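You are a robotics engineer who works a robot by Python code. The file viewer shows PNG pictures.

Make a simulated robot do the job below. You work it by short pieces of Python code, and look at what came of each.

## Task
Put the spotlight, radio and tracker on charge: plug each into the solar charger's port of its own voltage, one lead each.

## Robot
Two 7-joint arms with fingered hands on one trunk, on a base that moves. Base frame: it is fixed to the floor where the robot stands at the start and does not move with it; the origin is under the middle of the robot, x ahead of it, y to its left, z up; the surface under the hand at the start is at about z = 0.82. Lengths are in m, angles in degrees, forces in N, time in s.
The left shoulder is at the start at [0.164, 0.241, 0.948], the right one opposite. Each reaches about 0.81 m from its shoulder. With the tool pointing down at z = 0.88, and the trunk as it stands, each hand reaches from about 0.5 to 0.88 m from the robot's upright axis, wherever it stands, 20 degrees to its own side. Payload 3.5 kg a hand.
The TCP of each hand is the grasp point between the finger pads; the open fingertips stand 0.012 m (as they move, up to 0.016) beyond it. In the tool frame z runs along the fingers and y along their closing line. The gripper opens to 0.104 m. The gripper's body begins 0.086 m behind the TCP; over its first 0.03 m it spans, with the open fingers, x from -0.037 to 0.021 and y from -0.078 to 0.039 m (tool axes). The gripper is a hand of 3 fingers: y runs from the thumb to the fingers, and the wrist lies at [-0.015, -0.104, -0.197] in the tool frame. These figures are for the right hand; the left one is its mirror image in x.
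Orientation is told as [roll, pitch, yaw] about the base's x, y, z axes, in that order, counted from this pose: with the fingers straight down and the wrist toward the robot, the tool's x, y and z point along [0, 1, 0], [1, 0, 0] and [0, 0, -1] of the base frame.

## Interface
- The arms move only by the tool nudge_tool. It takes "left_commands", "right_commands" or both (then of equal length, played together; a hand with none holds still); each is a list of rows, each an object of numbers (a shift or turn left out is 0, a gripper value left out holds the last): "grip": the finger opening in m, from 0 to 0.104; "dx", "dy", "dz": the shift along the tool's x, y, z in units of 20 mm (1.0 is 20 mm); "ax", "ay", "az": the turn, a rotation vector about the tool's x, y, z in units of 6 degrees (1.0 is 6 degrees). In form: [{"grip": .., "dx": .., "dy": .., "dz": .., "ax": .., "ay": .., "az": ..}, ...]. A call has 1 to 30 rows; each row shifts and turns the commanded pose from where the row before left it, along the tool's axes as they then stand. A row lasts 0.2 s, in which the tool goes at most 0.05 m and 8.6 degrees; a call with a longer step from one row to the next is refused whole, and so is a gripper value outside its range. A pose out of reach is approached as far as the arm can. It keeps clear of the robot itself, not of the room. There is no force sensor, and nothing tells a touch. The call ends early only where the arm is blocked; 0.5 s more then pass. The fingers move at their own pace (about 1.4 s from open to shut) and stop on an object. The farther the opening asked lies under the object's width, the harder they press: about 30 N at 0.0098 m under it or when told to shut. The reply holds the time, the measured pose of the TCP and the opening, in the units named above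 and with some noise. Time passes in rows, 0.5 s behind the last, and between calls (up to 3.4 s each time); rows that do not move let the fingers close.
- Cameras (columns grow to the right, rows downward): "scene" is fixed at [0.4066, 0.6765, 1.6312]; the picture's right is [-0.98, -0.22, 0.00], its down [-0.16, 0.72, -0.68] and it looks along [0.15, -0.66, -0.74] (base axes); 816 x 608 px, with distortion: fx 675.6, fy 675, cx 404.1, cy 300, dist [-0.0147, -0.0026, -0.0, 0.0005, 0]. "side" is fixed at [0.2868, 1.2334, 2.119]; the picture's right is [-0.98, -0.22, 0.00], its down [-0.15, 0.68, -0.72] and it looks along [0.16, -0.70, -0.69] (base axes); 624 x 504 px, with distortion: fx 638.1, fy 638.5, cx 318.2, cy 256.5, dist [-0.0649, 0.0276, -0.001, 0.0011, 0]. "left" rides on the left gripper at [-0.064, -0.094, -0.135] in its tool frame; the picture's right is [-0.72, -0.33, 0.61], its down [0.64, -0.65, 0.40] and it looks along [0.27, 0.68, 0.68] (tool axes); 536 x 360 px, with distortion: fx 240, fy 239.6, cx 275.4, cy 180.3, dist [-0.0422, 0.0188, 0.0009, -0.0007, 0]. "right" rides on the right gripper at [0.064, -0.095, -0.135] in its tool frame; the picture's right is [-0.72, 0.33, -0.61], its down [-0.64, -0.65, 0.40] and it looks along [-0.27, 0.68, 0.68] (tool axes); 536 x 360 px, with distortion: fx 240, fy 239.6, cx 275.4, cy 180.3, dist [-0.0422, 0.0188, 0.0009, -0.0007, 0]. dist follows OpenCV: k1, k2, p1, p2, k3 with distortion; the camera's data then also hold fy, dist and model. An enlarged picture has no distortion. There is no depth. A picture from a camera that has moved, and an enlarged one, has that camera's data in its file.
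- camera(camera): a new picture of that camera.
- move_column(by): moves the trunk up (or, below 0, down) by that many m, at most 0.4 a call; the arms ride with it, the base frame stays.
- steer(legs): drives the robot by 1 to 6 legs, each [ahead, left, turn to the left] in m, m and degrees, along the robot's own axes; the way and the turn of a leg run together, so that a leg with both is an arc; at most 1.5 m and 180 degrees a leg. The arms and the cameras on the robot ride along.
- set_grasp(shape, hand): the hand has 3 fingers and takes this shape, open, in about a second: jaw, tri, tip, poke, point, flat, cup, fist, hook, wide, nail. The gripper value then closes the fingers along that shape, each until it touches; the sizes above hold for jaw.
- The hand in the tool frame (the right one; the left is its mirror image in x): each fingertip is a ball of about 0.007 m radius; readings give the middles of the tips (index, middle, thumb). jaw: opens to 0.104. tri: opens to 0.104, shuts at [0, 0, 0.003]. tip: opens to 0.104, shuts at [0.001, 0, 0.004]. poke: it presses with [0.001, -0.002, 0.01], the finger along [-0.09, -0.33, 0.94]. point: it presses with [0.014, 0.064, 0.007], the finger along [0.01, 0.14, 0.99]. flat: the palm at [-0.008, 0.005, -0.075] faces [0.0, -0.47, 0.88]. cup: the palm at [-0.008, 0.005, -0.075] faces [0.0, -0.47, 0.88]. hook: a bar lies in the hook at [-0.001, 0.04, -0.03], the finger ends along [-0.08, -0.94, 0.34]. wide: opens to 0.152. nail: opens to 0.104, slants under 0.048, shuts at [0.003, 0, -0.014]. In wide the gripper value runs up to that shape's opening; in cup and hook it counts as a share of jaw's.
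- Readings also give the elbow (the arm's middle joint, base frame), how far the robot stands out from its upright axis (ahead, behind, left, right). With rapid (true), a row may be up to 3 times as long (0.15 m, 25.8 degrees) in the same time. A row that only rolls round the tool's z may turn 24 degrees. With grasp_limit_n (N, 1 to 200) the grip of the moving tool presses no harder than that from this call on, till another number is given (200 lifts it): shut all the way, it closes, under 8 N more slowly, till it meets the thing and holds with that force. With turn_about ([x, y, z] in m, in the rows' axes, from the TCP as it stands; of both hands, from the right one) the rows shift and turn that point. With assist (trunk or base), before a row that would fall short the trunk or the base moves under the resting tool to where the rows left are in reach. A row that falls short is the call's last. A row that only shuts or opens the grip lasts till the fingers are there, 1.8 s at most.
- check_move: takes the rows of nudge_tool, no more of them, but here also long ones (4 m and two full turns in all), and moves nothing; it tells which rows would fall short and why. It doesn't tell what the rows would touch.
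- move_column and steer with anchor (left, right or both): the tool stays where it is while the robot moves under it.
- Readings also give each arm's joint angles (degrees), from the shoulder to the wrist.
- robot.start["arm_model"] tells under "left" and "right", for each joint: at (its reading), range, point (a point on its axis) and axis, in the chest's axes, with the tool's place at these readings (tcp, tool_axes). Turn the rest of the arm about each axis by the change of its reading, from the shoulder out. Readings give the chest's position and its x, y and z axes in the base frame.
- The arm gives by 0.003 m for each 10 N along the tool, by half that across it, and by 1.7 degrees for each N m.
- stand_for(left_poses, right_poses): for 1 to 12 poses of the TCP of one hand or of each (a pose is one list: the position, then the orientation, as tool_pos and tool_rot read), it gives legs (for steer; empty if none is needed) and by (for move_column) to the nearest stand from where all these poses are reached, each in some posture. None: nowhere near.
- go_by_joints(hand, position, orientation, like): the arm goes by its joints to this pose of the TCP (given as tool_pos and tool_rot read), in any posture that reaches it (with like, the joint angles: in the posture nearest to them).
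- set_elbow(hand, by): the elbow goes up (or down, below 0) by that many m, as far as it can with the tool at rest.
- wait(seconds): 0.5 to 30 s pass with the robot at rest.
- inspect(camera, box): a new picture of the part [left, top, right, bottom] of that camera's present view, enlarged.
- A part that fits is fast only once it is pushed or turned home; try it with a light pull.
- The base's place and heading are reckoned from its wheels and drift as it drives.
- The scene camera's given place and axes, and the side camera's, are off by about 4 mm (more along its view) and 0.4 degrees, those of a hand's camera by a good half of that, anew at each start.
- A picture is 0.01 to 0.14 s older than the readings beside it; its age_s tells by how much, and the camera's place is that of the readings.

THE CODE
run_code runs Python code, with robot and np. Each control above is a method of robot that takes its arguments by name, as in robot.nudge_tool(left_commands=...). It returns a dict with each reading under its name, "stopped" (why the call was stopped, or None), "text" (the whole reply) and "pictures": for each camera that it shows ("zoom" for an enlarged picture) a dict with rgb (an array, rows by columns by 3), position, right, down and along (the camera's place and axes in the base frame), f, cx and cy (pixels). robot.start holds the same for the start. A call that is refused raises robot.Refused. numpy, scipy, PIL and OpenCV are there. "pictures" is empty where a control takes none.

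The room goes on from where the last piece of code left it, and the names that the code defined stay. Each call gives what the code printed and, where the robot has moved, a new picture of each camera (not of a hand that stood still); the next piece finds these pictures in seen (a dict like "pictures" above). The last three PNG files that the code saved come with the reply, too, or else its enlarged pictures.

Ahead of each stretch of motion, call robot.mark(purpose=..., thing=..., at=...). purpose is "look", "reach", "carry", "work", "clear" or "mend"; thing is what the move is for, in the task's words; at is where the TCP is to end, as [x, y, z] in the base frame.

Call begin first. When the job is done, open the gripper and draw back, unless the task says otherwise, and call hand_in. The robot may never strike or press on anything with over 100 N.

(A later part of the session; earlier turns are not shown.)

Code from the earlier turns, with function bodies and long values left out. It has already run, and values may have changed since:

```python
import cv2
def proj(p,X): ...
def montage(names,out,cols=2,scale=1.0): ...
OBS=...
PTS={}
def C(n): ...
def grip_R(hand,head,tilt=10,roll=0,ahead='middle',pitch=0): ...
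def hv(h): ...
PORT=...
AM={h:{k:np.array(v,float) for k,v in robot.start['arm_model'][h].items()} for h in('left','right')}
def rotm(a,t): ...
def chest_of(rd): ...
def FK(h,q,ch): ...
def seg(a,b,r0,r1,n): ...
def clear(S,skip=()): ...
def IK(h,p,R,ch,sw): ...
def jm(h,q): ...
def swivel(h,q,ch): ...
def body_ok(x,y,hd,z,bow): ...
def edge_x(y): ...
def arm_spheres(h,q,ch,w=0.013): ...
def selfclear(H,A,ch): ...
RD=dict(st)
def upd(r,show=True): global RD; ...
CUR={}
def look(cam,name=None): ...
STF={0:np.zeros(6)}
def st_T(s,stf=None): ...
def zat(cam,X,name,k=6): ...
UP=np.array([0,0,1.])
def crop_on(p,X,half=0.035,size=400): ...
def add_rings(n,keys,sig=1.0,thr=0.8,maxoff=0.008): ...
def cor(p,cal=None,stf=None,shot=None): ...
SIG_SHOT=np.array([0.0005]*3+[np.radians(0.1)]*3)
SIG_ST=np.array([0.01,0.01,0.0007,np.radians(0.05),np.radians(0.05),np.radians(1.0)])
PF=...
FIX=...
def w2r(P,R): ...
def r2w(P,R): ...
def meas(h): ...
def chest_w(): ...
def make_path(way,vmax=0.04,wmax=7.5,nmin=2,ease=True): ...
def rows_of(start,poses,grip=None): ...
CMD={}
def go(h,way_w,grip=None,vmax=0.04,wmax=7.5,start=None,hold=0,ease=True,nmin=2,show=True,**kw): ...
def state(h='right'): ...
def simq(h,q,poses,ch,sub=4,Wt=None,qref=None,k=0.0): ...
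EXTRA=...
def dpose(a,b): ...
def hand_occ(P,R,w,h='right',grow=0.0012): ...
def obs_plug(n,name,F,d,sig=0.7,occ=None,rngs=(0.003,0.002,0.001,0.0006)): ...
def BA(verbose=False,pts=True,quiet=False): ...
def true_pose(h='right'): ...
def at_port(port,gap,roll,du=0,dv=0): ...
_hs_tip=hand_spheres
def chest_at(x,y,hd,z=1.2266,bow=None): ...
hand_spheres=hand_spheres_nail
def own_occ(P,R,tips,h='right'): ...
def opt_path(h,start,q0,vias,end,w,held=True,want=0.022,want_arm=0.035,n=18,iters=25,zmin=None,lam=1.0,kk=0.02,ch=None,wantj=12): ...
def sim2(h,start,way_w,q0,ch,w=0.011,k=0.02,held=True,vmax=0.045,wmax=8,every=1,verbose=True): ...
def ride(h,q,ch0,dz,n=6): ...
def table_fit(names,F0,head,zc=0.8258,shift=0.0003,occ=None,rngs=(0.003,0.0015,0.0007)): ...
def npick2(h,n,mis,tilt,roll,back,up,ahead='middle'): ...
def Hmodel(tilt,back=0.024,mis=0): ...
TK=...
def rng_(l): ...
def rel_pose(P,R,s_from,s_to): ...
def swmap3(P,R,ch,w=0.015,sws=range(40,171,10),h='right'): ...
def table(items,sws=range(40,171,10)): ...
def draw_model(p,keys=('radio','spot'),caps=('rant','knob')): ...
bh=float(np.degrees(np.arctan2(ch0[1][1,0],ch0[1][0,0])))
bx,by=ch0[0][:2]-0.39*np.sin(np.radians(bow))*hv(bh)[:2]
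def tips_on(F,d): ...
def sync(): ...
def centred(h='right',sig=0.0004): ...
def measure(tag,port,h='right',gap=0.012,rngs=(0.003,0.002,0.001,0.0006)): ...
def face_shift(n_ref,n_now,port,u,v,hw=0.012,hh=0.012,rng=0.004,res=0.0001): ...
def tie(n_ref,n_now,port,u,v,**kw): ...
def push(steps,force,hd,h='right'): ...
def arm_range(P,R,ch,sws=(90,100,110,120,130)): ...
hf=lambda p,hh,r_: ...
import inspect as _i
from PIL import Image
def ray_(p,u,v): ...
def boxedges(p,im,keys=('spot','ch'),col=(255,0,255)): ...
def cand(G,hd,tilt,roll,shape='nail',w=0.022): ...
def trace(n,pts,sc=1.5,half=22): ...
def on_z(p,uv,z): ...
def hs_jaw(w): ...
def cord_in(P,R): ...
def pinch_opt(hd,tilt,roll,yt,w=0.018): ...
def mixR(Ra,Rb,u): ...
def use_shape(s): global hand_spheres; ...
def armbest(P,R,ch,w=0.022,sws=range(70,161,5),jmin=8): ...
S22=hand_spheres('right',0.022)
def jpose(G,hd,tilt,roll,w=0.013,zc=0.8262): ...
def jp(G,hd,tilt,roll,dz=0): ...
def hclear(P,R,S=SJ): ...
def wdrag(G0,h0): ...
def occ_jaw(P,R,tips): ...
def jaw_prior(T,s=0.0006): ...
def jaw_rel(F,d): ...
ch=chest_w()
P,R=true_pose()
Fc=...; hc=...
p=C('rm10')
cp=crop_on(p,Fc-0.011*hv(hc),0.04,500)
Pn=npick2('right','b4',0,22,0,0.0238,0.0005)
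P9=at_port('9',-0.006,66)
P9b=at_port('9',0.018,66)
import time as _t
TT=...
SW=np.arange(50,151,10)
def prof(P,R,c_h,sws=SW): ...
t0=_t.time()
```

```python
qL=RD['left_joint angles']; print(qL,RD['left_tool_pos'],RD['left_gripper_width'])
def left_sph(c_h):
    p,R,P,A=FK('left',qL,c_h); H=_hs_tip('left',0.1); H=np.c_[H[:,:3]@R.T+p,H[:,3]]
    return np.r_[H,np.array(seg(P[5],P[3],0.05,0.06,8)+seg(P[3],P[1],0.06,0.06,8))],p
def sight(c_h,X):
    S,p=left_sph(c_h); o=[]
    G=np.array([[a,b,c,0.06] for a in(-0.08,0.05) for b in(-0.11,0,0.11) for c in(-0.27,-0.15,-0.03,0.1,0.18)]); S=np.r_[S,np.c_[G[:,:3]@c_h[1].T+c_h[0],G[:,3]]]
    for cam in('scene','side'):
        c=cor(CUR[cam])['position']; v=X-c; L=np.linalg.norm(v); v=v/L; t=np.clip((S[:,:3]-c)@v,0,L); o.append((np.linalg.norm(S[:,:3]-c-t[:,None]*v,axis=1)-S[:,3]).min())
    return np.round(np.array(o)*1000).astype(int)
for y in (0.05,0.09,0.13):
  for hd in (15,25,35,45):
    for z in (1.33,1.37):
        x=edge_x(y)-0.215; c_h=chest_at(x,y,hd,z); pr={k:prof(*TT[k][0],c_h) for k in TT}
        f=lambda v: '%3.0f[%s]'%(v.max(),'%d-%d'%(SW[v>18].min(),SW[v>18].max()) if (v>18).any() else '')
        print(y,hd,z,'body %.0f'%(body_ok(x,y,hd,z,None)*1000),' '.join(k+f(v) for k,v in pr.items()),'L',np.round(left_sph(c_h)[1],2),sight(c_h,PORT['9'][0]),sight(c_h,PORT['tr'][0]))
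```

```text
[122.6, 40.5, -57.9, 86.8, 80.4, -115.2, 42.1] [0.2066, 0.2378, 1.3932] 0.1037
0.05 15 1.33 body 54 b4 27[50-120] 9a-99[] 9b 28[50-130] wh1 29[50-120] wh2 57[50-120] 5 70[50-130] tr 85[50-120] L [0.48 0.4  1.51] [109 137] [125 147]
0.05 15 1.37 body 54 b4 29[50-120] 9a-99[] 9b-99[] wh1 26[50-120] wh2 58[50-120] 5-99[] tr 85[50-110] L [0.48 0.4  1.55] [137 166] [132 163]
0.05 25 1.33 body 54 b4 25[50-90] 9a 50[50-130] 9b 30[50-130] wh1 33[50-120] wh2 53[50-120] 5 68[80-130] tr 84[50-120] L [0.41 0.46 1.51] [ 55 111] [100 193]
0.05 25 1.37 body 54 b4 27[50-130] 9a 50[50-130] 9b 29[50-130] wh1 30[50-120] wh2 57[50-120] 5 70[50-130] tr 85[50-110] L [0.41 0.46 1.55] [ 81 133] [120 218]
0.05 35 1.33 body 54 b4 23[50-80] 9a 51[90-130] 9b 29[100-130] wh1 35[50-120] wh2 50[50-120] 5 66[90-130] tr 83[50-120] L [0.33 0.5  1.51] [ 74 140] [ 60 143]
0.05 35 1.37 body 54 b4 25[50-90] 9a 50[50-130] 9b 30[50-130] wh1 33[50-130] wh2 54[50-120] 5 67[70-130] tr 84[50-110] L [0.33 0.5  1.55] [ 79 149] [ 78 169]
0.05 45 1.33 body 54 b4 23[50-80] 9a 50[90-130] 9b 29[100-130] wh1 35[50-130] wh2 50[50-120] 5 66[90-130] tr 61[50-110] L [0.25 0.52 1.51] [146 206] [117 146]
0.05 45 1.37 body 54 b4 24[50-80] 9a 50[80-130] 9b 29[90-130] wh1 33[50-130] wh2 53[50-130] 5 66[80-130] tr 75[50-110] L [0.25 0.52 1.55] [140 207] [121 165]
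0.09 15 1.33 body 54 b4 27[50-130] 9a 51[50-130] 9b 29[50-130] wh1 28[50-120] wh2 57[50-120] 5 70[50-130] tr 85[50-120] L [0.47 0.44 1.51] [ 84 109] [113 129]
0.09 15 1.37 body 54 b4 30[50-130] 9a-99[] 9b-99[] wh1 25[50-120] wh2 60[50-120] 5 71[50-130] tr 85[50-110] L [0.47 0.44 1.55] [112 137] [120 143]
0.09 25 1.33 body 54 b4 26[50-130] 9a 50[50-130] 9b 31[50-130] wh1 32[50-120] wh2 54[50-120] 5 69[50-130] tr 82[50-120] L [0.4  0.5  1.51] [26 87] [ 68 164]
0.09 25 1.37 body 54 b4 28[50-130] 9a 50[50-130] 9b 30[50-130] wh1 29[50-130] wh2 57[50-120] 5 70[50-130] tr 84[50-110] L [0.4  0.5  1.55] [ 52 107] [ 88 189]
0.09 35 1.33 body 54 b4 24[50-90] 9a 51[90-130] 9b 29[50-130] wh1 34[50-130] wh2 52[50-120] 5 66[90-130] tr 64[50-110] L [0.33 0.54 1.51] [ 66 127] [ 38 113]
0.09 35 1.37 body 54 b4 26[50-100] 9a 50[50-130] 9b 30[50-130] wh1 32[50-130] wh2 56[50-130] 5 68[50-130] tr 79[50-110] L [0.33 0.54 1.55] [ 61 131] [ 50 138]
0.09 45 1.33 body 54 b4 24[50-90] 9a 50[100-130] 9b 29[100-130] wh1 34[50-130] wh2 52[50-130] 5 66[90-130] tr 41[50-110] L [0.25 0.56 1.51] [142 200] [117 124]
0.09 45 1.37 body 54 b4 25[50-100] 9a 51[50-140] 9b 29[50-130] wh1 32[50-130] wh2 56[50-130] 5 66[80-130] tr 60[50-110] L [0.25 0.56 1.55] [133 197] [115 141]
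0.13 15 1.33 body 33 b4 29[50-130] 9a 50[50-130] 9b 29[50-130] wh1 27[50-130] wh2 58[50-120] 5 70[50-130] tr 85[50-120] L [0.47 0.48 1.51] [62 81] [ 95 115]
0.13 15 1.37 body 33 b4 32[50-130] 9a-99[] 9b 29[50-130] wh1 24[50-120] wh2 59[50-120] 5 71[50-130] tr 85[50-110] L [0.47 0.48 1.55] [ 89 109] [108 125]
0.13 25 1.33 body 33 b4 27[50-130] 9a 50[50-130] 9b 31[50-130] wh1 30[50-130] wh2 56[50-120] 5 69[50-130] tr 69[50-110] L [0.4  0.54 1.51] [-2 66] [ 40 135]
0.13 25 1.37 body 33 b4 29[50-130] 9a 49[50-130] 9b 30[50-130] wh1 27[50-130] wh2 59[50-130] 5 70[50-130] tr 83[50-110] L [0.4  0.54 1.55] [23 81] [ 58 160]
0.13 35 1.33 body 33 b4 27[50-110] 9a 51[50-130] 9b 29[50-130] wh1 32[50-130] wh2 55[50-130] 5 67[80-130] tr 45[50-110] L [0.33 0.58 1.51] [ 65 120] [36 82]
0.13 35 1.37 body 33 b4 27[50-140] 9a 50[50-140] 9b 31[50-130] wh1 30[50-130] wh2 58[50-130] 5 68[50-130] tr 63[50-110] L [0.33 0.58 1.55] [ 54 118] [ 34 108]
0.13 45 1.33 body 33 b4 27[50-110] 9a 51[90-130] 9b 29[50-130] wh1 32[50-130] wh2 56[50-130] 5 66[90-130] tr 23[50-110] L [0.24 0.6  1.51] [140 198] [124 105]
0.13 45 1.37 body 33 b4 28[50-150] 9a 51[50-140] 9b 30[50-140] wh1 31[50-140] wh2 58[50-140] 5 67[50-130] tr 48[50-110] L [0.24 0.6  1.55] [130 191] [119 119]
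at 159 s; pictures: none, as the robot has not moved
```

```python
use_shape('jaw'); S_=r2w(*CMD['right']); q0=np.array(RD['right_joint angles']); ch=chest_w()
L1=(S_[0]+np.array([0,0.002,0.015]),S_[1]); L2=(S_[0]+np.array([-0.002,0.002,0.04]),grip_R('right',-38,18,5))
q1=sim2('right',S_,[L1,L2],q0,ch,w=0.022,held=False,vmax=0.02)
dzc=1.345-ch[0][2]; print(dzc)
q2,ch2=ride('right',q1,ch,dzc); H,A=arm_spheres('right',q2,ch2,0.022); print(np.round(q2),swivel('right',q2,ch2),clear(H),clear(A))
Ph,Rh=FK('right',q2,ch2)[:2]
TG=(edge_x(0.075)-0.215,0.075,25.0); print(TG)
th=np.radians(TG[2]-bh); d=rotm(UP,-np.radians(bh))@np.array([TG[0]-bx,TG[1]-by,0]); v=rotm(UP,-th/2)@d*(th/2/np.sin(th/2)); print(v)
q=q2.copy(); pos=np.array([bx,by,0.]); N=16
for i in range(N):
    hmid=np.radians(bh)+th*(i+0.5)/N; pos=pos+rotm(UP,hmid)@v/N; c_h=chest_at(pos[0],pos[1],bh+np.degrees(th)*(i+1)/N,1.345)
    q=simq('right',q,[(Ph,Rh)],c_h,sub=2,qref=AM['right']['at'],k=0.02)[-1]; H,A=arm_spheres('right',q,c_h,0.022)
    if i%2: print(np.round(pos[:2],3),'body %.0f'%(1000*body_ok(pos[0],pos[1],bh+np.degrees(th)*(i+1)/N,1.345,None)),np.round(q),'sw %.0f'%swivel('right',q,c_h),clear(H),clear(A),'self %.0f'%(selfclear(H,A,c_h)*1000))
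use_shape('nail'); q3=sim2('right',(Ph,Rh),[(Pn[0]+0.024*UP,Pn[1]),Pn],q,c_h,w=0.022,held=False,vmax=0.03); use_shape('jaw')
```

```text
0 [0.643 0.056 0.837] hand 30 a342 | sw112 arm 20head self 221 jm 27 [  88   28 -120   87   47  -69   94]
1 [0.643 0.058 0.85 ] hand 28 a342 | sw112 arm 29head self 222 jm 27 [  89   29 -120   89   48  -70   93]
2 [0.642 0.058 0.865] hand 36 tr33 | sw112 arm 36head self 225 jm 27 [  92   29 -120   92   48  -70   89]
3 [0.641 0.058 0.871] hand 34 tr33 | sw113 arm 39head self 225 jm 26 [  93   30 -121   93   47  -69   86]
4 [0.641 0.058 0.873] hand 34 tr33 | sw113 arm 40head self 226 jm 26 [  93   30 -121   94   47  -69   85]
0.09336756187567263
[  87.   26. -121.   84.   50.  -65.   80.] 114.58890035553632 (0.0529, 'a1', 35) (0.0922, 'a1', 6)
(np.float64(0.13521687721170497), 0.075, 25.0)
[0.2145 0.303  0.    ]
[ 0.163 -0.245] body 62 [  88.   28. -122.   88.   48.  -63.   79.] sw 114 (0.0529, 'a1', 35) (0.0922, 'a1', 6) self 221
[ 0.149 -0.201] body 71 [  88.   30. -122.   92.   45.  -62.   78.] sw 114 (0.0529, 'a1', 35) (0.0924, 'a1', 6) self 225
[ 0.138 -0.156] body 77 [  88.   32. -123.   96.   42.  -61.   76.] sw 114 (0.0529, 'a1', 35) (0.0926, 'a1', 6) self 230
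[ 0.13 -0.11] body 80 [  89.   34. -124.   99.   40.  -59.   75.] sw 114 (0.0529, 'a1', 35) (0.093, 'a1', 6) self 234
[ 0.126 -0.064] body 78 [  89.   37. -124.  103.   37.  -58.   73.] sw 114 (0.0529, 'a1', 35) (0.0934, 'a1', 6) self 229
[ 0.126 -0.017] body 74 [  89.   39. -125.  106.   35.  -56.   70.] sw 114 (0.0529, 'a1', 35) (0.094, 'a1', 6) self 219
[0.129 0.029] body 65 [  90.   42. -126.  108.   33.  -54.   68.] sw 114 (0.0529, 'a1', 35) (0.0947, 'a1', 6) self 211
[0.135 0.075] body 54 [  90.   44. -127.  111.   31.  -51.   65.] sw 114 (0.0529, 'a1', 35) (0.0956, 'a1', 6) self 199
0 [0.641 0.057 0.959] hand 52 a235 | sw114 arm 92a1 self 198 jm 20 [  89   44 -127  110   28  -51   65]
1 [0.643 0.056 0.94 ] hand 48 a235 | sw115 arm 82a1 self 194 jm 20 [  85   44 -127  108   22  -48   66]
2 [0.645 0.054 0.914] hand 46 a334 | sw115 arm 66head self 190 jm 21 [  80   44 -126  105   14  -45   67]
3 [0.647 0.053 0.887] hand 39 tr9 | sw116 arm 48head self 189 jm 22 [  75   43 -125  101    8  -42   69]
4 [0.648 0.052 0.861] hand 30 tr33 | sw116 arm 34head self 192 jm 23 [  70   42 -124   96    2  -40   72]
5 [0.648 0.052 0.835] hand 28 tr33 | sw116 arm 23head self 199 jm 25 [  66   40 -122   90   -2  -38   74]
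6 [0.648 0.052 0.819] hand 28 tr33 | sw116 arm 20head self 204 jm 26 [  63   39 -121   86   -4  -36   75]
7 [0.648 0.052 0.813] hand 28 tr33 | sw116 arm 19head self 204 jm 26 [  62   38 -121   85   -5  -36   75]
at 159 s; pictures: none, as the robot has not moved
```

```python
robot.mark(purpose='mend',thing='blue plug: take a stand from which it can be gripped squarely',at=[float(v) for v in Ph])
go('right',[L1,L2],vmax=0.02)
r=upd(robot.move_column(by=0.093),False); print(r['stopped'],RD['chest position'],RD['right_tool_pos'],RD['right_joint angles']); state()
if not r['stopped']:
    r=upd(robot.steer(legs=[[float(v[0]),float(v[1]),float(np.degrees(th))]],anchor='right'),False); print(r['text'])
```

```text
rows 5 t 160.7 stopped None | err mm [ 0.7 -0.6  0.6] deg [ 0.29 -0.12 -0.25] | w 0.021 tips [[0.006, 0.0183, 0.0036], [-0.0107, 0.0184, 0.0036], [-0.0002, -0.0167, 0.0023]]
q [92.9, 30.2, -121.0, 94.3, 46.2, -69.5, 85.3] swivel 113 chest [0.1961, -0.2651, 1.2519] base [0.1767, -0.293, 58.8]
None [0.1872, -0.279, 1.3441] [0.6477, 0.039, 0.9649] [59.0, 32.1, -75.0, 89.0, 26.0, -84.8, 58.6]
clear hand (0.0535, 'a1', 36) arm (0.0661, 'head', 16)
time_s: 170.3
left_tool_pos: [0.459, 0.4989, 1.4865]
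left_tool_rot: [0.0, 0.2, 24.6]
left_gripper_width: 0.1037
left_shape: jaw
left_fingertips: [[-0.0065, 0.0579, 0.0034], [0.0111, 0.0591, 0.0045], [0.0, -0.0591, 0.0021]]
left_joint angles: [117.7, 38.2, -56.0, 83.0, 76.5, -115.0, 39.1]
left_elbow: [0.2024, 0.5542, 1.4649]
right_tool_pos: [0.6459, 0.0506, 0.9665]
right_tool_rot: [-18.1, 5.0, 51.3]
right_gripper_width: 0.0216
right_shape: jaw
right_fingertips: [[0.006, 0.0183, 0.0036], [-0.0107, 0.0184, 0.0036], [-0.0002, -0.0167, 0.0023]]
right_joint angles: [54.5, 51.9, -79.3, 114.9, 26.6, -66.7, 38.9]
right_elbow: [0.5196, -0.2607, 1.2177]
trunk travel left (down, up): [-0.438, 0.316]
robot x, y, heading: [0.142, 0.0753, 24.6]
stands out: [0.542, 0.24, 0.485, 0.528]
chest position: [0.1548, 0.0806, 1.3432]
chest axes: [[0.908, 0.4167, -0.0433], [-0.4171, 0.9089, 0.0004], [0.0396, 0.0177, 0.9991]]
at 170 s; pictures: scene, right, left, side
```

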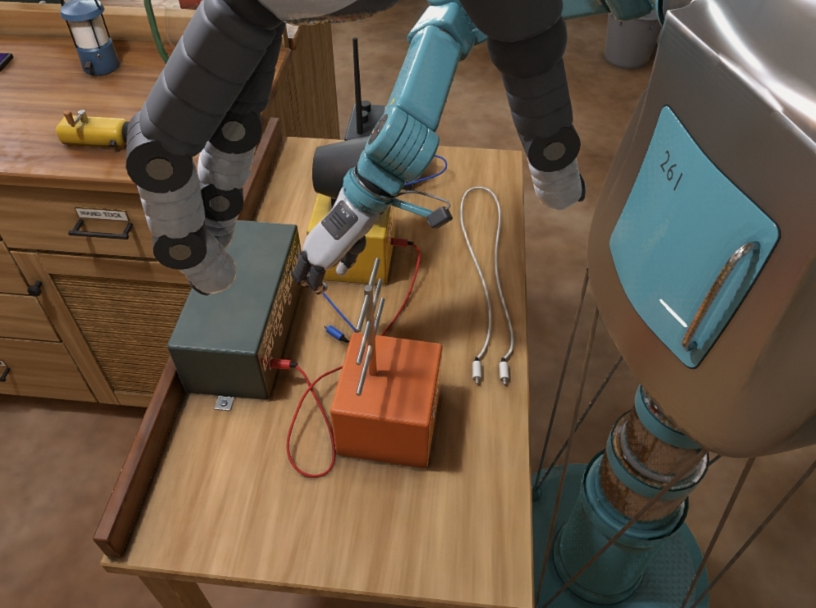

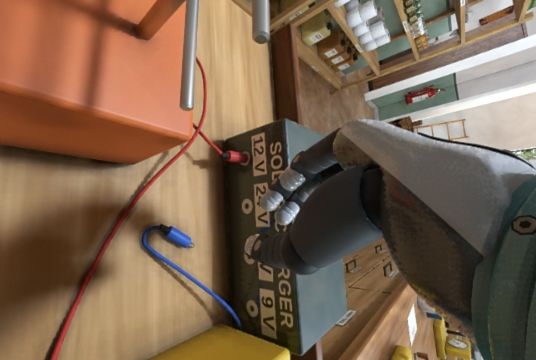

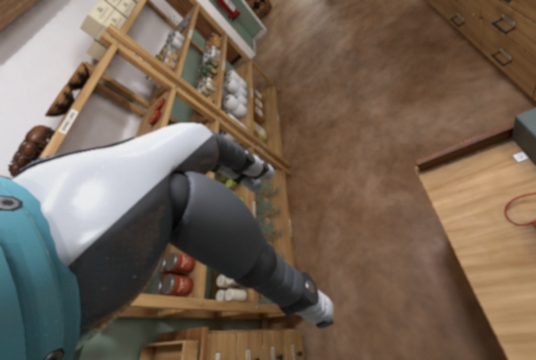

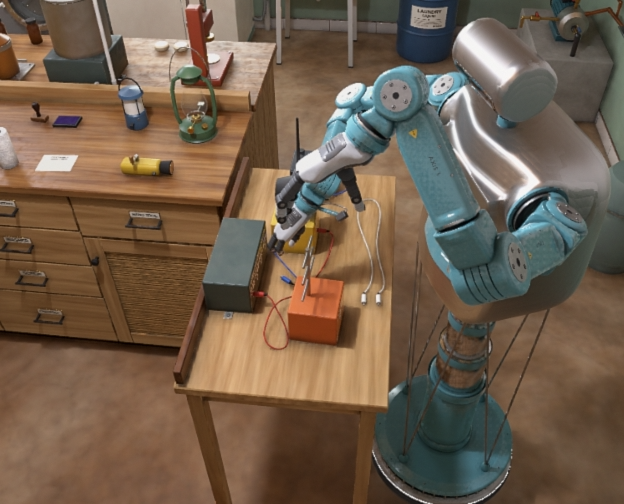

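```python
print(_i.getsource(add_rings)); print(FIX[-2:],len(FIX)); print(SIG_ST,SIG_SHOT); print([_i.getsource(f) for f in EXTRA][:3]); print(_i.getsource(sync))
STAND=3; STF[3]=STF[2].copy(); CMD.clear()
# first guess: the anchored hand stayed where it was
Q,t=st_T(3); STF[3][:3]+=np.array([0.642,0.057,0.9665])-(Q@np.array(RD['right_tool_pos'])+t); STF[3][2]=-0.0002; print(STF[3])
for k in('scene','side','right','left'): look(k,k+'c3')
zat('right',PTS['p24'],'rc3a',4); zat('right',PTS['p9'],'rc3b',4); zat('right',Fc-0.012*hv(hc),'rc3c',4); zat('scene',Fc-0.012*hv(hc),'sc3c',7); zat('side',Fc-0.012*hv(hc),'dc3c',7)
zat('left',PTS['bolt'],'lc3',4); zat('right',np.array([0.555,0.11,1.0]),'rc3d',3)
ims=[]
for n in('rc3a','rc3b','lc3','rc3d'):
    p=C(n); im=p['rgb'].copy()
    for k in('p24','p9','p5','bolt'):
        uv=proj(p,PTS[k])
        if np.abs(uv).max()<3000: cv2.circle(im,(int(uv[0]),int(uv[1])),3,(0,255,0),-1)
    ims.append(im)
montage(ims,'a.png',cols=2)
Fc2,hc2_=table_fit(['sc3c','dc3c'],Fc,hc,shift=0.0003,rngs=(0.004,0.002,0.001,0.0007))
```

```text
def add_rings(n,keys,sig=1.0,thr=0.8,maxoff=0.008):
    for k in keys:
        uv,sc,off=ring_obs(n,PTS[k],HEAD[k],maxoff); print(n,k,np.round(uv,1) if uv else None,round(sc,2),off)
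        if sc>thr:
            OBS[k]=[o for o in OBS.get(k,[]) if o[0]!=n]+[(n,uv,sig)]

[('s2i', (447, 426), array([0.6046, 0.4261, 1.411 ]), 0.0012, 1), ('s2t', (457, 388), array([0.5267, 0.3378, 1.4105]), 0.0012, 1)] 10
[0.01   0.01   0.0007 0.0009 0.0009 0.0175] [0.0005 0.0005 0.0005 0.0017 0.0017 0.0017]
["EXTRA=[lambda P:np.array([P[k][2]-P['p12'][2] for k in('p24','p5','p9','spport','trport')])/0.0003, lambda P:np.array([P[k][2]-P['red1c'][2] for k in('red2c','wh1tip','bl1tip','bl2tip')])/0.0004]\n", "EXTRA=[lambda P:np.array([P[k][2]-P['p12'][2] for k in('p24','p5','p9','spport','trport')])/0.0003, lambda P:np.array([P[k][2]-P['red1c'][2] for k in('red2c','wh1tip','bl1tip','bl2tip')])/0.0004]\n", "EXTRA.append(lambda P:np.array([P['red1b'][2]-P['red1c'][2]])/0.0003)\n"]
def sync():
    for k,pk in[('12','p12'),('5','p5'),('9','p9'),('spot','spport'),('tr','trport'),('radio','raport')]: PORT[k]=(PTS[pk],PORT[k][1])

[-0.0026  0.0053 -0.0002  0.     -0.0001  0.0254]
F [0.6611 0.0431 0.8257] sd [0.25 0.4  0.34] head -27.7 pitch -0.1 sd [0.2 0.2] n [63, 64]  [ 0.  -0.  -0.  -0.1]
at 170 s; pictures: a.png, fit.png
```

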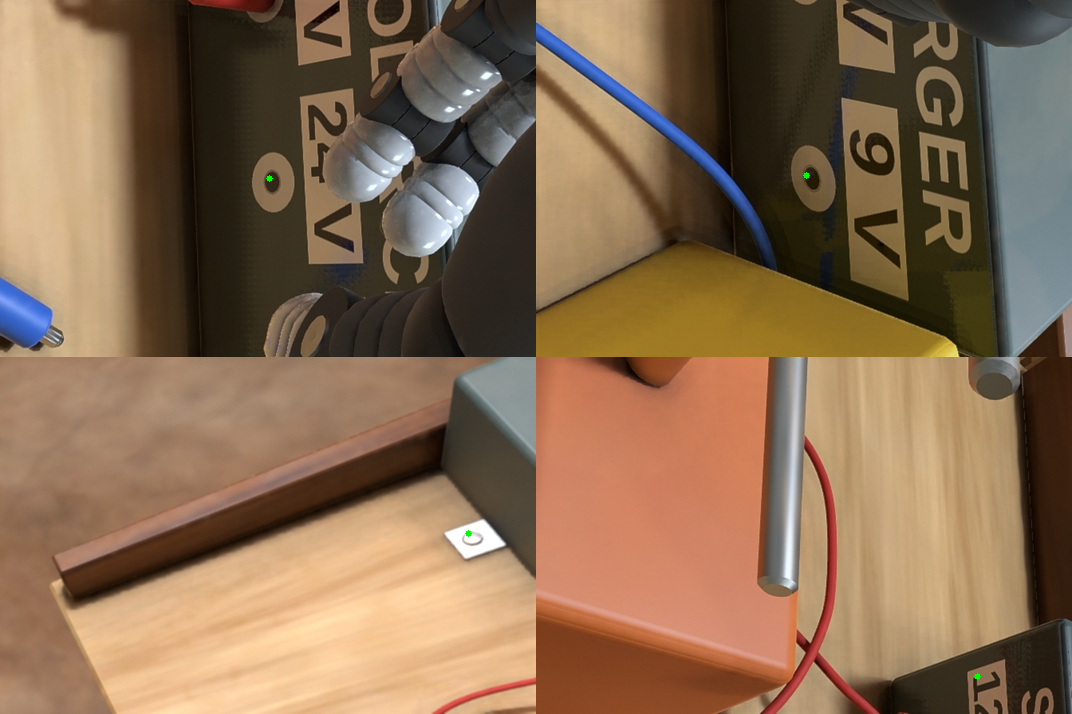

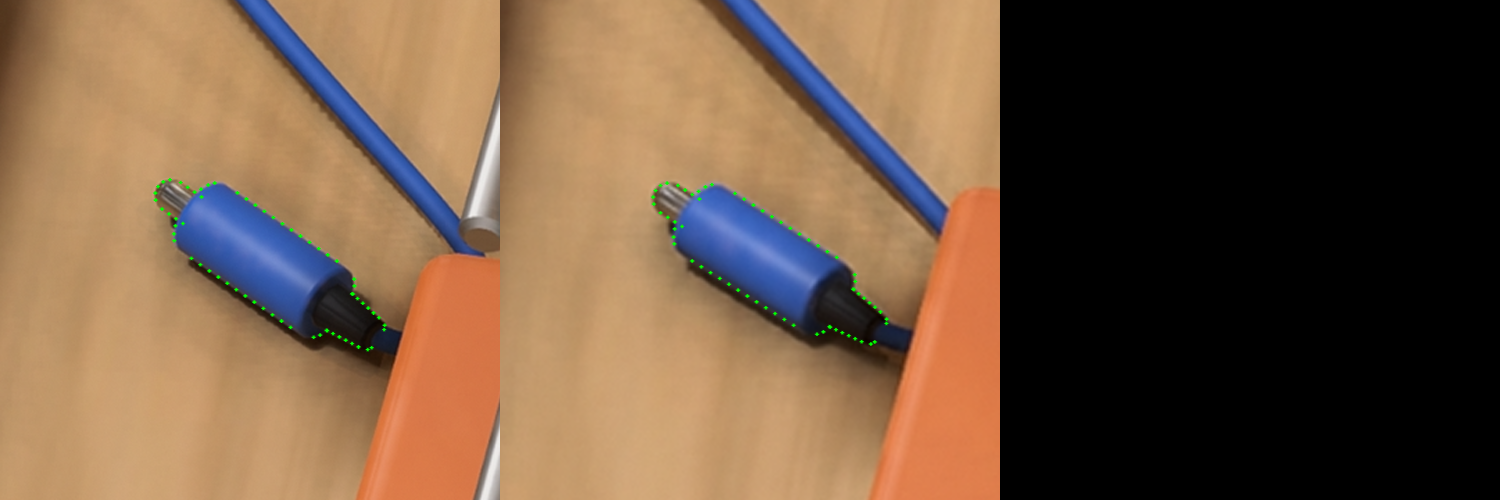

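```python
add_rings('rc3a',['p24'],0.7); add_rings('rc3b',['p9'],0.7)
ims=[obs_plug(*a) for a in [('bl2f',n,Fc2,hv(hc2_)) for n in('rc3c','sc3c','dc3c')]] if list(_i.signature(obs_plug).parameters)[0]=='name' else [obs_plug(n,'bl2f',Fc2,hv(hc2_)) for n in('rc3c','sc3c','dc3c')]
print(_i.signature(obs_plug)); montage(ims,'fit.png',cols=3)
EXTRA.append(lambda P:np.array([P['bl2f'][2]-P['red1c'][2]])/0.0003)
zat('left',PTS['bolt'],'lc3b',6); p=C('lc3b'); print(proj(p,PTS['bolt']),p['rgb'].shape); Image.fromarray(p['rgb']).save('a.png')
BA(quiet=True,pts=False); print({k:PTS[k] for k in('p9','p5','p24','bl2f','trport')}); print(proj(C('lc3b'),PTS['bolt']))
```

```text
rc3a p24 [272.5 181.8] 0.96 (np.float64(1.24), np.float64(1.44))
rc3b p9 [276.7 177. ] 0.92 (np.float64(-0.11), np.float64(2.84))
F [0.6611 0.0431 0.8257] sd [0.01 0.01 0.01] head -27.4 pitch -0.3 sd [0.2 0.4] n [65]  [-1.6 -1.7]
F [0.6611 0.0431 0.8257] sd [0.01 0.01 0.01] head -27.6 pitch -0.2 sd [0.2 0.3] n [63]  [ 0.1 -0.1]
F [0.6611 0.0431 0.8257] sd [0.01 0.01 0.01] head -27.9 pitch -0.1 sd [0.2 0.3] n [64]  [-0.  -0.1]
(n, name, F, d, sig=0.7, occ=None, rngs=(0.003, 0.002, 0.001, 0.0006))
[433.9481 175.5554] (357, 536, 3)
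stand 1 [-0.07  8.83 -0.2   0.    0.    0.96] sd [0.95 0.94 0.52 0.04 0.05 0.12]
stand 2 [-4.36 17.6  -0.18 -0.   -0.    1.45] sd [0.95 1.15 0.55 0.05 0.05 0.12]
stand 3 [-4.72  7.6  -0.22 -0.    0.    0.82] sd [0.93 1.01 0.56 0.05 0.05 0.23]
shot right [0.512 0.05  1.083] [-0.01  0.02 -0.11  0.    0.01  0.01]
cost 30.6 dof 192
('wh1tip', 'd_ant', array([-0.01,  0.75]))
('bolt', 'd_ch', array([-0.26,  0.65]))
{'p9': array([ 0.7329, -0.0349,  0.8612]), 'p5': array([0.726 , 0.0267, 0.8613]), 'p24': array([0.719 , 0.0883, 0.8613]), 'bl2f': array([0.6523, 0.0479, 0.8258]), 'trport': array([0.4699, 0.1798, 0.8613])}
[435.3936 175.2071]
at 170 s; pictures: fit.png, a.png
```

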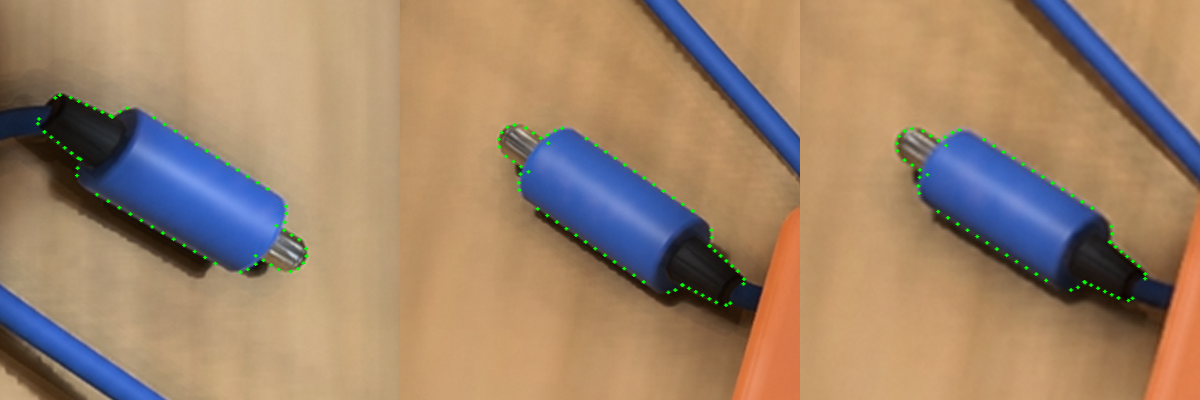

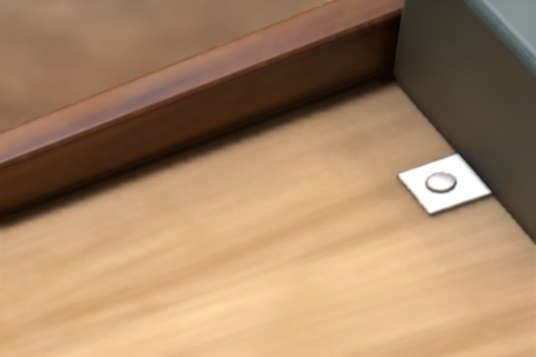

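```python
OBS['bolt'].append(('lc3b',(441,181),1.5)); BA(quiet=True,pts=False)
x0,y0,h0=RD['robot x, y, heading']; pb,Rb=r2w(np.array([x0,y0,0]),rotm(UP,np.radians(h0))); bx,by,bh=pb[0],pb[1],np.degrees(np.arctan2(Rb[1,0],Rb[0,0])); print(bx,by,bh)
Fc3,hc3=table_fit(['rc3c','sc3c','dc3c'],Fc2,hc2_,shift=0.0003,rngs=(0.002,0.001,0.0007)); PF['b4']=(Fc3,hc3)
use_shape('nail'); ch=chest_w(); look('right'); S_=true_pose(); print(S_[0],swivel('right',RD['right_joint angles'],chest_of(RD)))
S=hand_spheres('right',0.104); print('open here',clear(np.c_[S[:,:3]@S_[1].T+S_[0],S[:,3]]))
Pn=npick2('right','b4',0,22,0,0.0238,0.0005); print(swmap3(*Pn,ch,0.022,range(50,131,10))[0])
HAND=Hmodel(19,0.0235); P9=at_port('9',-0.006,66); P9b=at_port('9',0.018,66); print(swmap3(*P9,ch,0.012,range(50,131,10))[0]); print(swmap3(*P9b,ch,0.012,range(50,131,10))[0])
q3=sim2('right',S_,[(Pn[0]+0.024*UP,Pn[1]),Pn],RD['right_joint angles'],ch,w=0.022,held=False,vmax=0.03)
```

```text
stand 1 [ 0.01  8.91 -0.16  0.   -0.    0.96] sd [0.95 0.94 0.52 0.04 0.05 0.12]
stand 2 [-4.42 17.6  -0.18 -0.   -0.    1.48] sd [0.95 1.16 0.55 0.05 0.05 0.11]
stand 3 [-4.33  7.86 -0.22 -0.    0.    0.75] sd [0.9  0.98 0.56 0.05 0.05 0.22]
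shot right [0.512 0.05  1.083] [-0.17 -0.04 -0.17 -0.01  0.02  0.02]
cost 31.7 dof 194
('wh1tip', 'd_ant', array([0.  , 0.73]))
('bolt', 'd_ch', array([-0.13,  0.63]))
('bolt', 's_ch', array([0.68, 0.08]))
0.13671063651801982 0.07713412597640683 25.35067870535582
F [0.6611 0.0432 0.8258] sd [0.2  0.24 0.24] head -28.0 pitch -0.4 sd [0.1 0.2] n [65, 63, 64]  [-0.1  0.1  0.   0.1 -0.  -0. ]
[0.6403 0.0613 0.9662] 82.31042047345093
open here (0.0414, 'ch', 0)
  23/54/40   22/54/39   23/54/39   26/54/38   23/54/38   19/46/38   16/33/39   15/20/40   17/9 /41 
  22/31/84   19/32/83   20/34/81   24/36/79   32/39/76   44/43/72   50/34/69   50/23/64   50/13/60 
  25/27/88   19/28/87   17/30/85   20/33/82   28/36/79   30/40/75   30/32/71   30/22/66   30/12/61 
0 [0.641 0.06  0.96 ] hand 50 a235 | sw83 arm 85head self 192 jm 30 [ 54  52 -80 114  26 -65  39]
1 [0.643 0.058 0.94 ] hand 46 a235 | sw85 arm 73head self 189 jm 32 [ 53  52 -82 112  21 -60  39]
2 [0.645 0.055 0.914] hand 46 a334 | sw87 arm 56head self 187 jm 35 [ 50  52 -84 109  16 -54  40]
3 [0.647 0.053 0.888] hand 39 tr9 | sw89 arm 42head self 186 jm 39 [ 48  51 -86 105  11 -48  41]
4 [0.648 0.052 0.861] hand 30 tr33 | sw90 arm 30head self 188 jm 44 [ 46  49 -87 100   6 -44  43]
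5 [0.648 0.052 0.835] hand 28 tr33 | sw90 arm 25head self 194 jm 50 [ 44  47 -87  94   2 -41  45]
6 [0.648 0.052 0.819] hand 28 tr33 | sw90 arm 23head self 194 jm 53 [ 42  45 -88  91   0 -39  47]
7 [0.648 0.052 0.813] hand 28 tr33 | sw91 arm 23head self 195 jm 54 [ 42  45 -88  90  -1 -38  47]
at 170 s; pictures: fit.png
```

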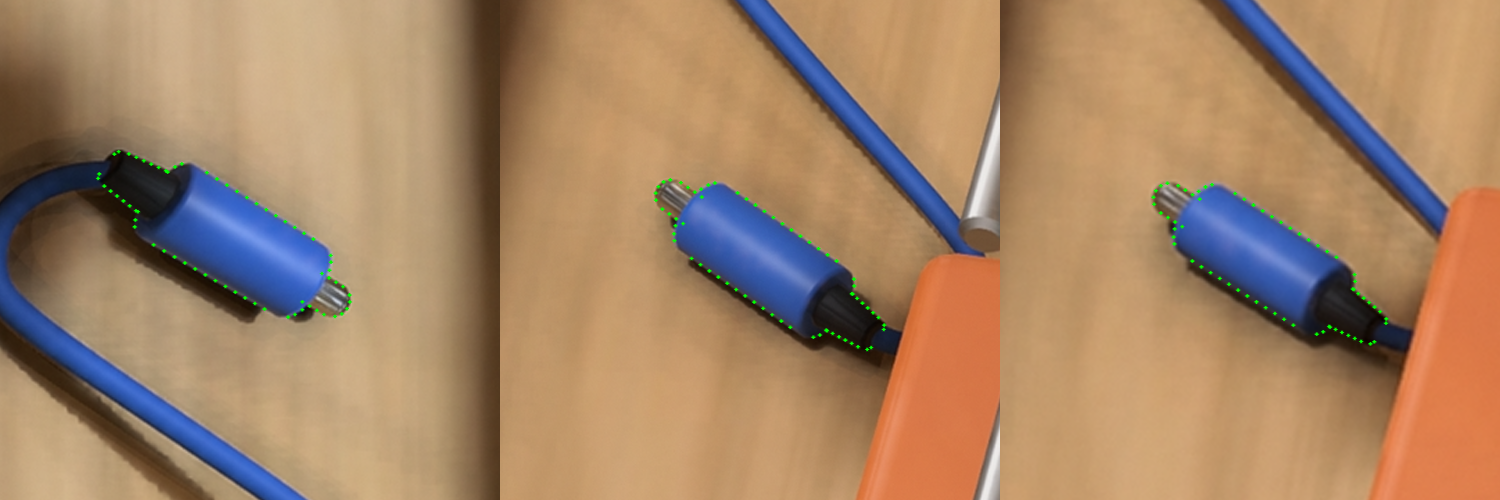

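```python
robot.mark(purpose='mend',thing='blue plug: grip it anew',at=[float(v) for v in Pn[0]])
r=upd(robot.set_grasp(shape='nail',hand='right'),False); print(r['stopped'],RD['right_gripper_width'])
look('right'); Sb=true_pose(); Sm=r2w(*meas('right')); print(Sb[0],Sm[0],S_[0]); Sb=((Sb[0]+Sm[0]+S_[0])/3,Sb[1])
Pn=npick2('right','b4',0,22,0,0.0238,0.0005); NA=(Pn[0]+0.022*UP+0.001*hv(hc3+90),Pn[1])
go('right',[NA],grip={0:0.021},start=w2r(*Sb),vmax=0.028); state()
for k in('scene','side','right'): look(k,k+'p1')
Xc=Fc3-0.014*hv(hc3); zat('right',Xc,'rp1',3); zat('scene',Xc,'sp1',7); zat('side',Xc,'dp1',7)
P,R=true_pose(); print(dpose((P,R),NA))
F4,h4=table_fit(['rp1','sp1','dp1'],Fc3,hc3,shift=0.0007,occ=hand_occ(P,R,0.021,grow=-0.001)); tips_on(F4,hv(h4))
```

```text
None 0.0954
[0.6413 0.061  0.9665] [0.6414 0.0616 0.9658] [0.6403 0.0613 0.9662]
rows 7 t 173.3 stopped None | err mm [ 1.2 -1.3  0. ] deg [-0.26  0.15 -0.19] | w 0.0236 tips [[0.002, 0.0174, -0.0144], [-0.0093, -0.0043, -0.0468], [0.0018, -0.0207, -0.0154]]
q [41.2, 46.9, -83.7, 94.6, 3.4, -41.2, 41.9] swivel 88 chest [0.1554, 0.0804, 1.3436] base [0.142, 0.0754, 24.6]
clear hand (0.0289, 'tr', 33) arm (0.0251, 'head', 13)
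[-0.95 -1.79  0.02 -0.29  0.12 -0.22]
F [0.6611 0.0422 0.8257] sd [0.52 0.73 0.29] head -27.9 pitch -0.0 sd [0.2 0.2] n [40, 31, 33]  [ 0.1 -0.6  0.4 -0.5  0.3 -0.6]
  along -23.2 left 18.7 up 22.3
  along -23.5 left -19.4 up 23.5
at 173 s; pictures: scene, right, side, fit.png
```

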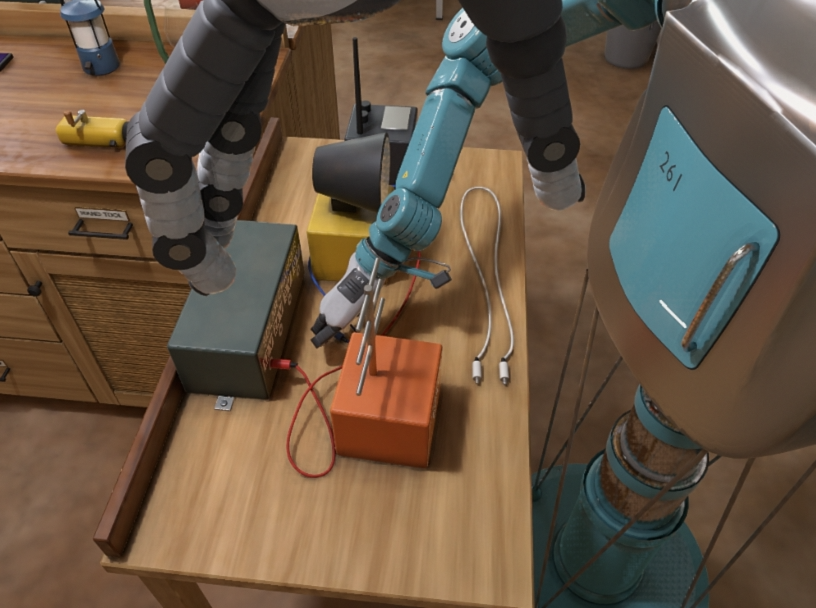

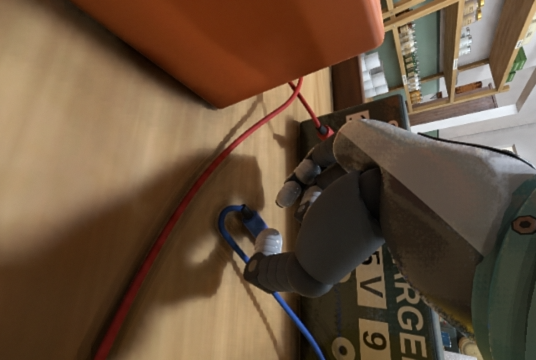

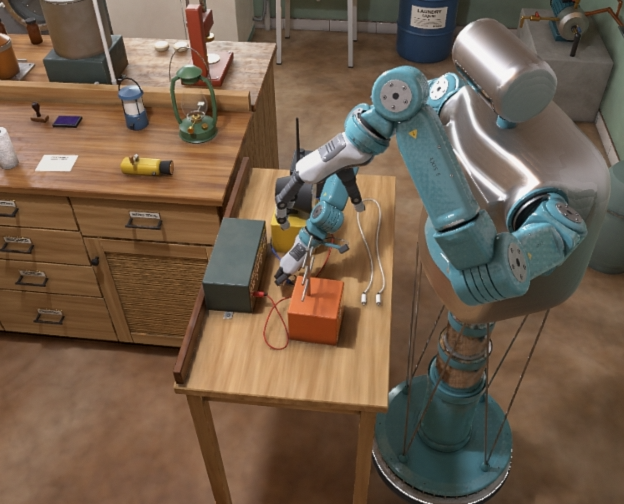

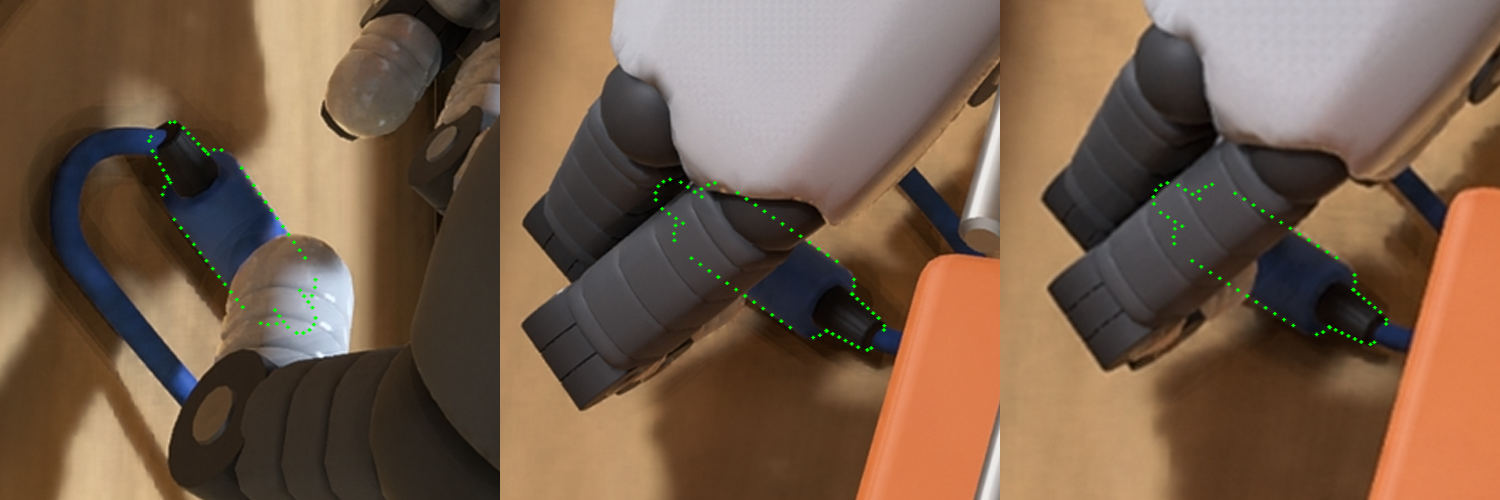

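```python
P,R=r2w(*CMD['right']); Pe=P-0.0225*UP+0.0017*hv(h4+90)
go('right',[(Pe,R)],vmax=0.012,grasp_limit_n=5); state()
look('right','rightp2'); zat('right',Xc,'rp2',3); P,R=true_pose()
F5,h5=table_fit(['rp2'],F4,h4,shift=None,occ=own_occ(P,R,np.array(RD['right_fingertips']))); tips_on(F5,hv(h5))
S_=r2w(*CMD['right']); HAND=Hmodel(20,0.0235); E9=at_port('9',0.019,66,du=0.0025,dv=0.002)
vias=[(S_[0]+np.array([0.002,-0.003,0.025]),mixR(S_[1],E9[1],0.12)),(S_[0]*0.5+E9[0]*0.5+np.array([0,0.012,0.03]),mixR(S_[1],E9[1],0.6)),(E9[0]+np.array([-0.004,0.016,0.01]),mixR(S_[1],E9[1],0.93))]
w9=opt_path('right',S_,RD['right_joint angles'],vias,E9,0.011,held=True,want=0.02,want_arm=0.03,iters=15)
qe=sim2('right',S_,w9,RD['right_joint angles'],chest_w(),w=0.011,vmax=0.035,wmax=8)
poses=make_path([CMD['right']]+[w2r(*w) for w in w9],0.035,8.0); print(len(poses),robot.check_move(right_commands=rows_of(CMD['right'],poses))['text'])
for (Pp,Rp) in poses: Pw,Rw=r2w(Pp,Rp); S=hand_spheres('right',0.011); X=S[:,:3]@Rw.T+Pw; print(np.round(Pw+Rw@HAND[0],3),'lowest %.0f'%(((X[:,2]-S[:,3]).min()-0.8195)*1000),end=' | ')
```

```text
rows 5 t 174.7 stopped None | err mm [-0.7 -0.7  2.5] deg [-0.18  0.1  -0.19] | w 0.0213 tips [[0.0029, 0.0169, -0.0152], [-0.0092, -0.0036, -0.0479], [0.0025, -0.0197, -0.0145]]
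q [39.3, 44.2, -83.0, 89.6, 1.0, -38.6, 42.8] swivel 87 chest [0.1549, 0.0802, 1.3437] base [0.142, 0.0753, 24.5]
clear hand (0.0271, 'tr', 33) arm (0.0238, 'head', 13)
F [0.6616 0.0436 0.8257] sd [0.53 0.13 0.27] head -26.1 pitch -0.6 sd [0.5 0.5] n [50]  
  along -23.4 left 20.5 up 2.3
  along -24.1 left -16.1 up 2.0
0 [0.649 0.053 0.817] hand 25 tr33 | sw87 arm 27head self 192 jm 54 [ 40  44 -84  90   0 -41  43]
1 [0.649 0.049 0.829] hand 20 tr33 | sw87 arm 33head self 188 jm 51 [ 43  44 -87  93   2 -48  39]
2 [0.65 0.04 0.84] hand 21 tr33 | sw89 arm 31head self 195 jm 50 [ 48  43 -90  94  11 -53  30]
3 [0.653 0.031 0.848] hand 27 tr33 | sw91 arm 30head self 200 jm 50 [ 54  43 -94  94  22 -55  21]
4 [0.657 0.02  0.854] hand 34 tr33 | sw94 arm 32head self 210 jm 51 [ 58  42 -96  92  32 -57  12]
5 [0.662 0.01  0.857] hand 40 ch43 | sw96 arm 36head self 222 jm 48 [ 61  40 -99  88  40 -60   3]
6 [ 0.667 -0.001  0.858] hand 36 ch43 | sw98 arm 33a2 self 224 jm 46 [  64   38 -101   84   46  -63   -5]
7 [ 0.674 -0.013  0.859] hand 30 ch43 | sw99 arm 33a2 self 218 jm 44 [  65   35 -103   79   51  -66  -13]
8 [ 0.682 -0.026  0.859] hand 22 ch43 | sw102 arm 34a2 self 211 jm 41 [  66   32 -106   73   54  -69  -20]
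9 [ 0.691 -0.037  0.859] hand 15 spot22 | sw104 arm 29a2 self 204 jm 38 [  67   28 -109   69   54  -71  -24]
10 [ 0.697 -0.043  0.858] hand 11 spot22 | sw106 arm 26a2 self 199 jm 36 [  67   27 -111   66   53  -72  -26]
11 [ 0.698 -0.045  0.858] hand 10 spot22 | sw107 arm 24a2 self 198 jm 35 [  67   26 -112   66   53  -72  -26]
12 every row is in reach
right fingertips at the last pose, as now bent (base frame): [[0.692, -0.037, 0.848], [0.69, -0.014, 0.881], [0.695, -0.052, 0.881]]
[0.663 0.045 0.828] lowest 2 | [0.662 0.042 0.841] lowest 12 | [0.664 0.035 0.853] lowest 21 | [0.668 0.028 0.861] lowest 27 | [0.673 0.02  0.866] lowest 30 | [0.678 0.011 0.868] lowest 30 | [0.684 0.002 0.868] lowest 27 | [ 0.691 -0.008  0.867] lowest 21 | [ 0.699 -0.018  0.866] lowest 16 | [ 0.707 -0.028  0.865] lowest 9 | [ 0.712 -0.033  0.864] lowest 4 | [ 0.714 -0.035  0.863] lowest 3 |
at 175 s; pictures: scene, right, side, fit.png
```

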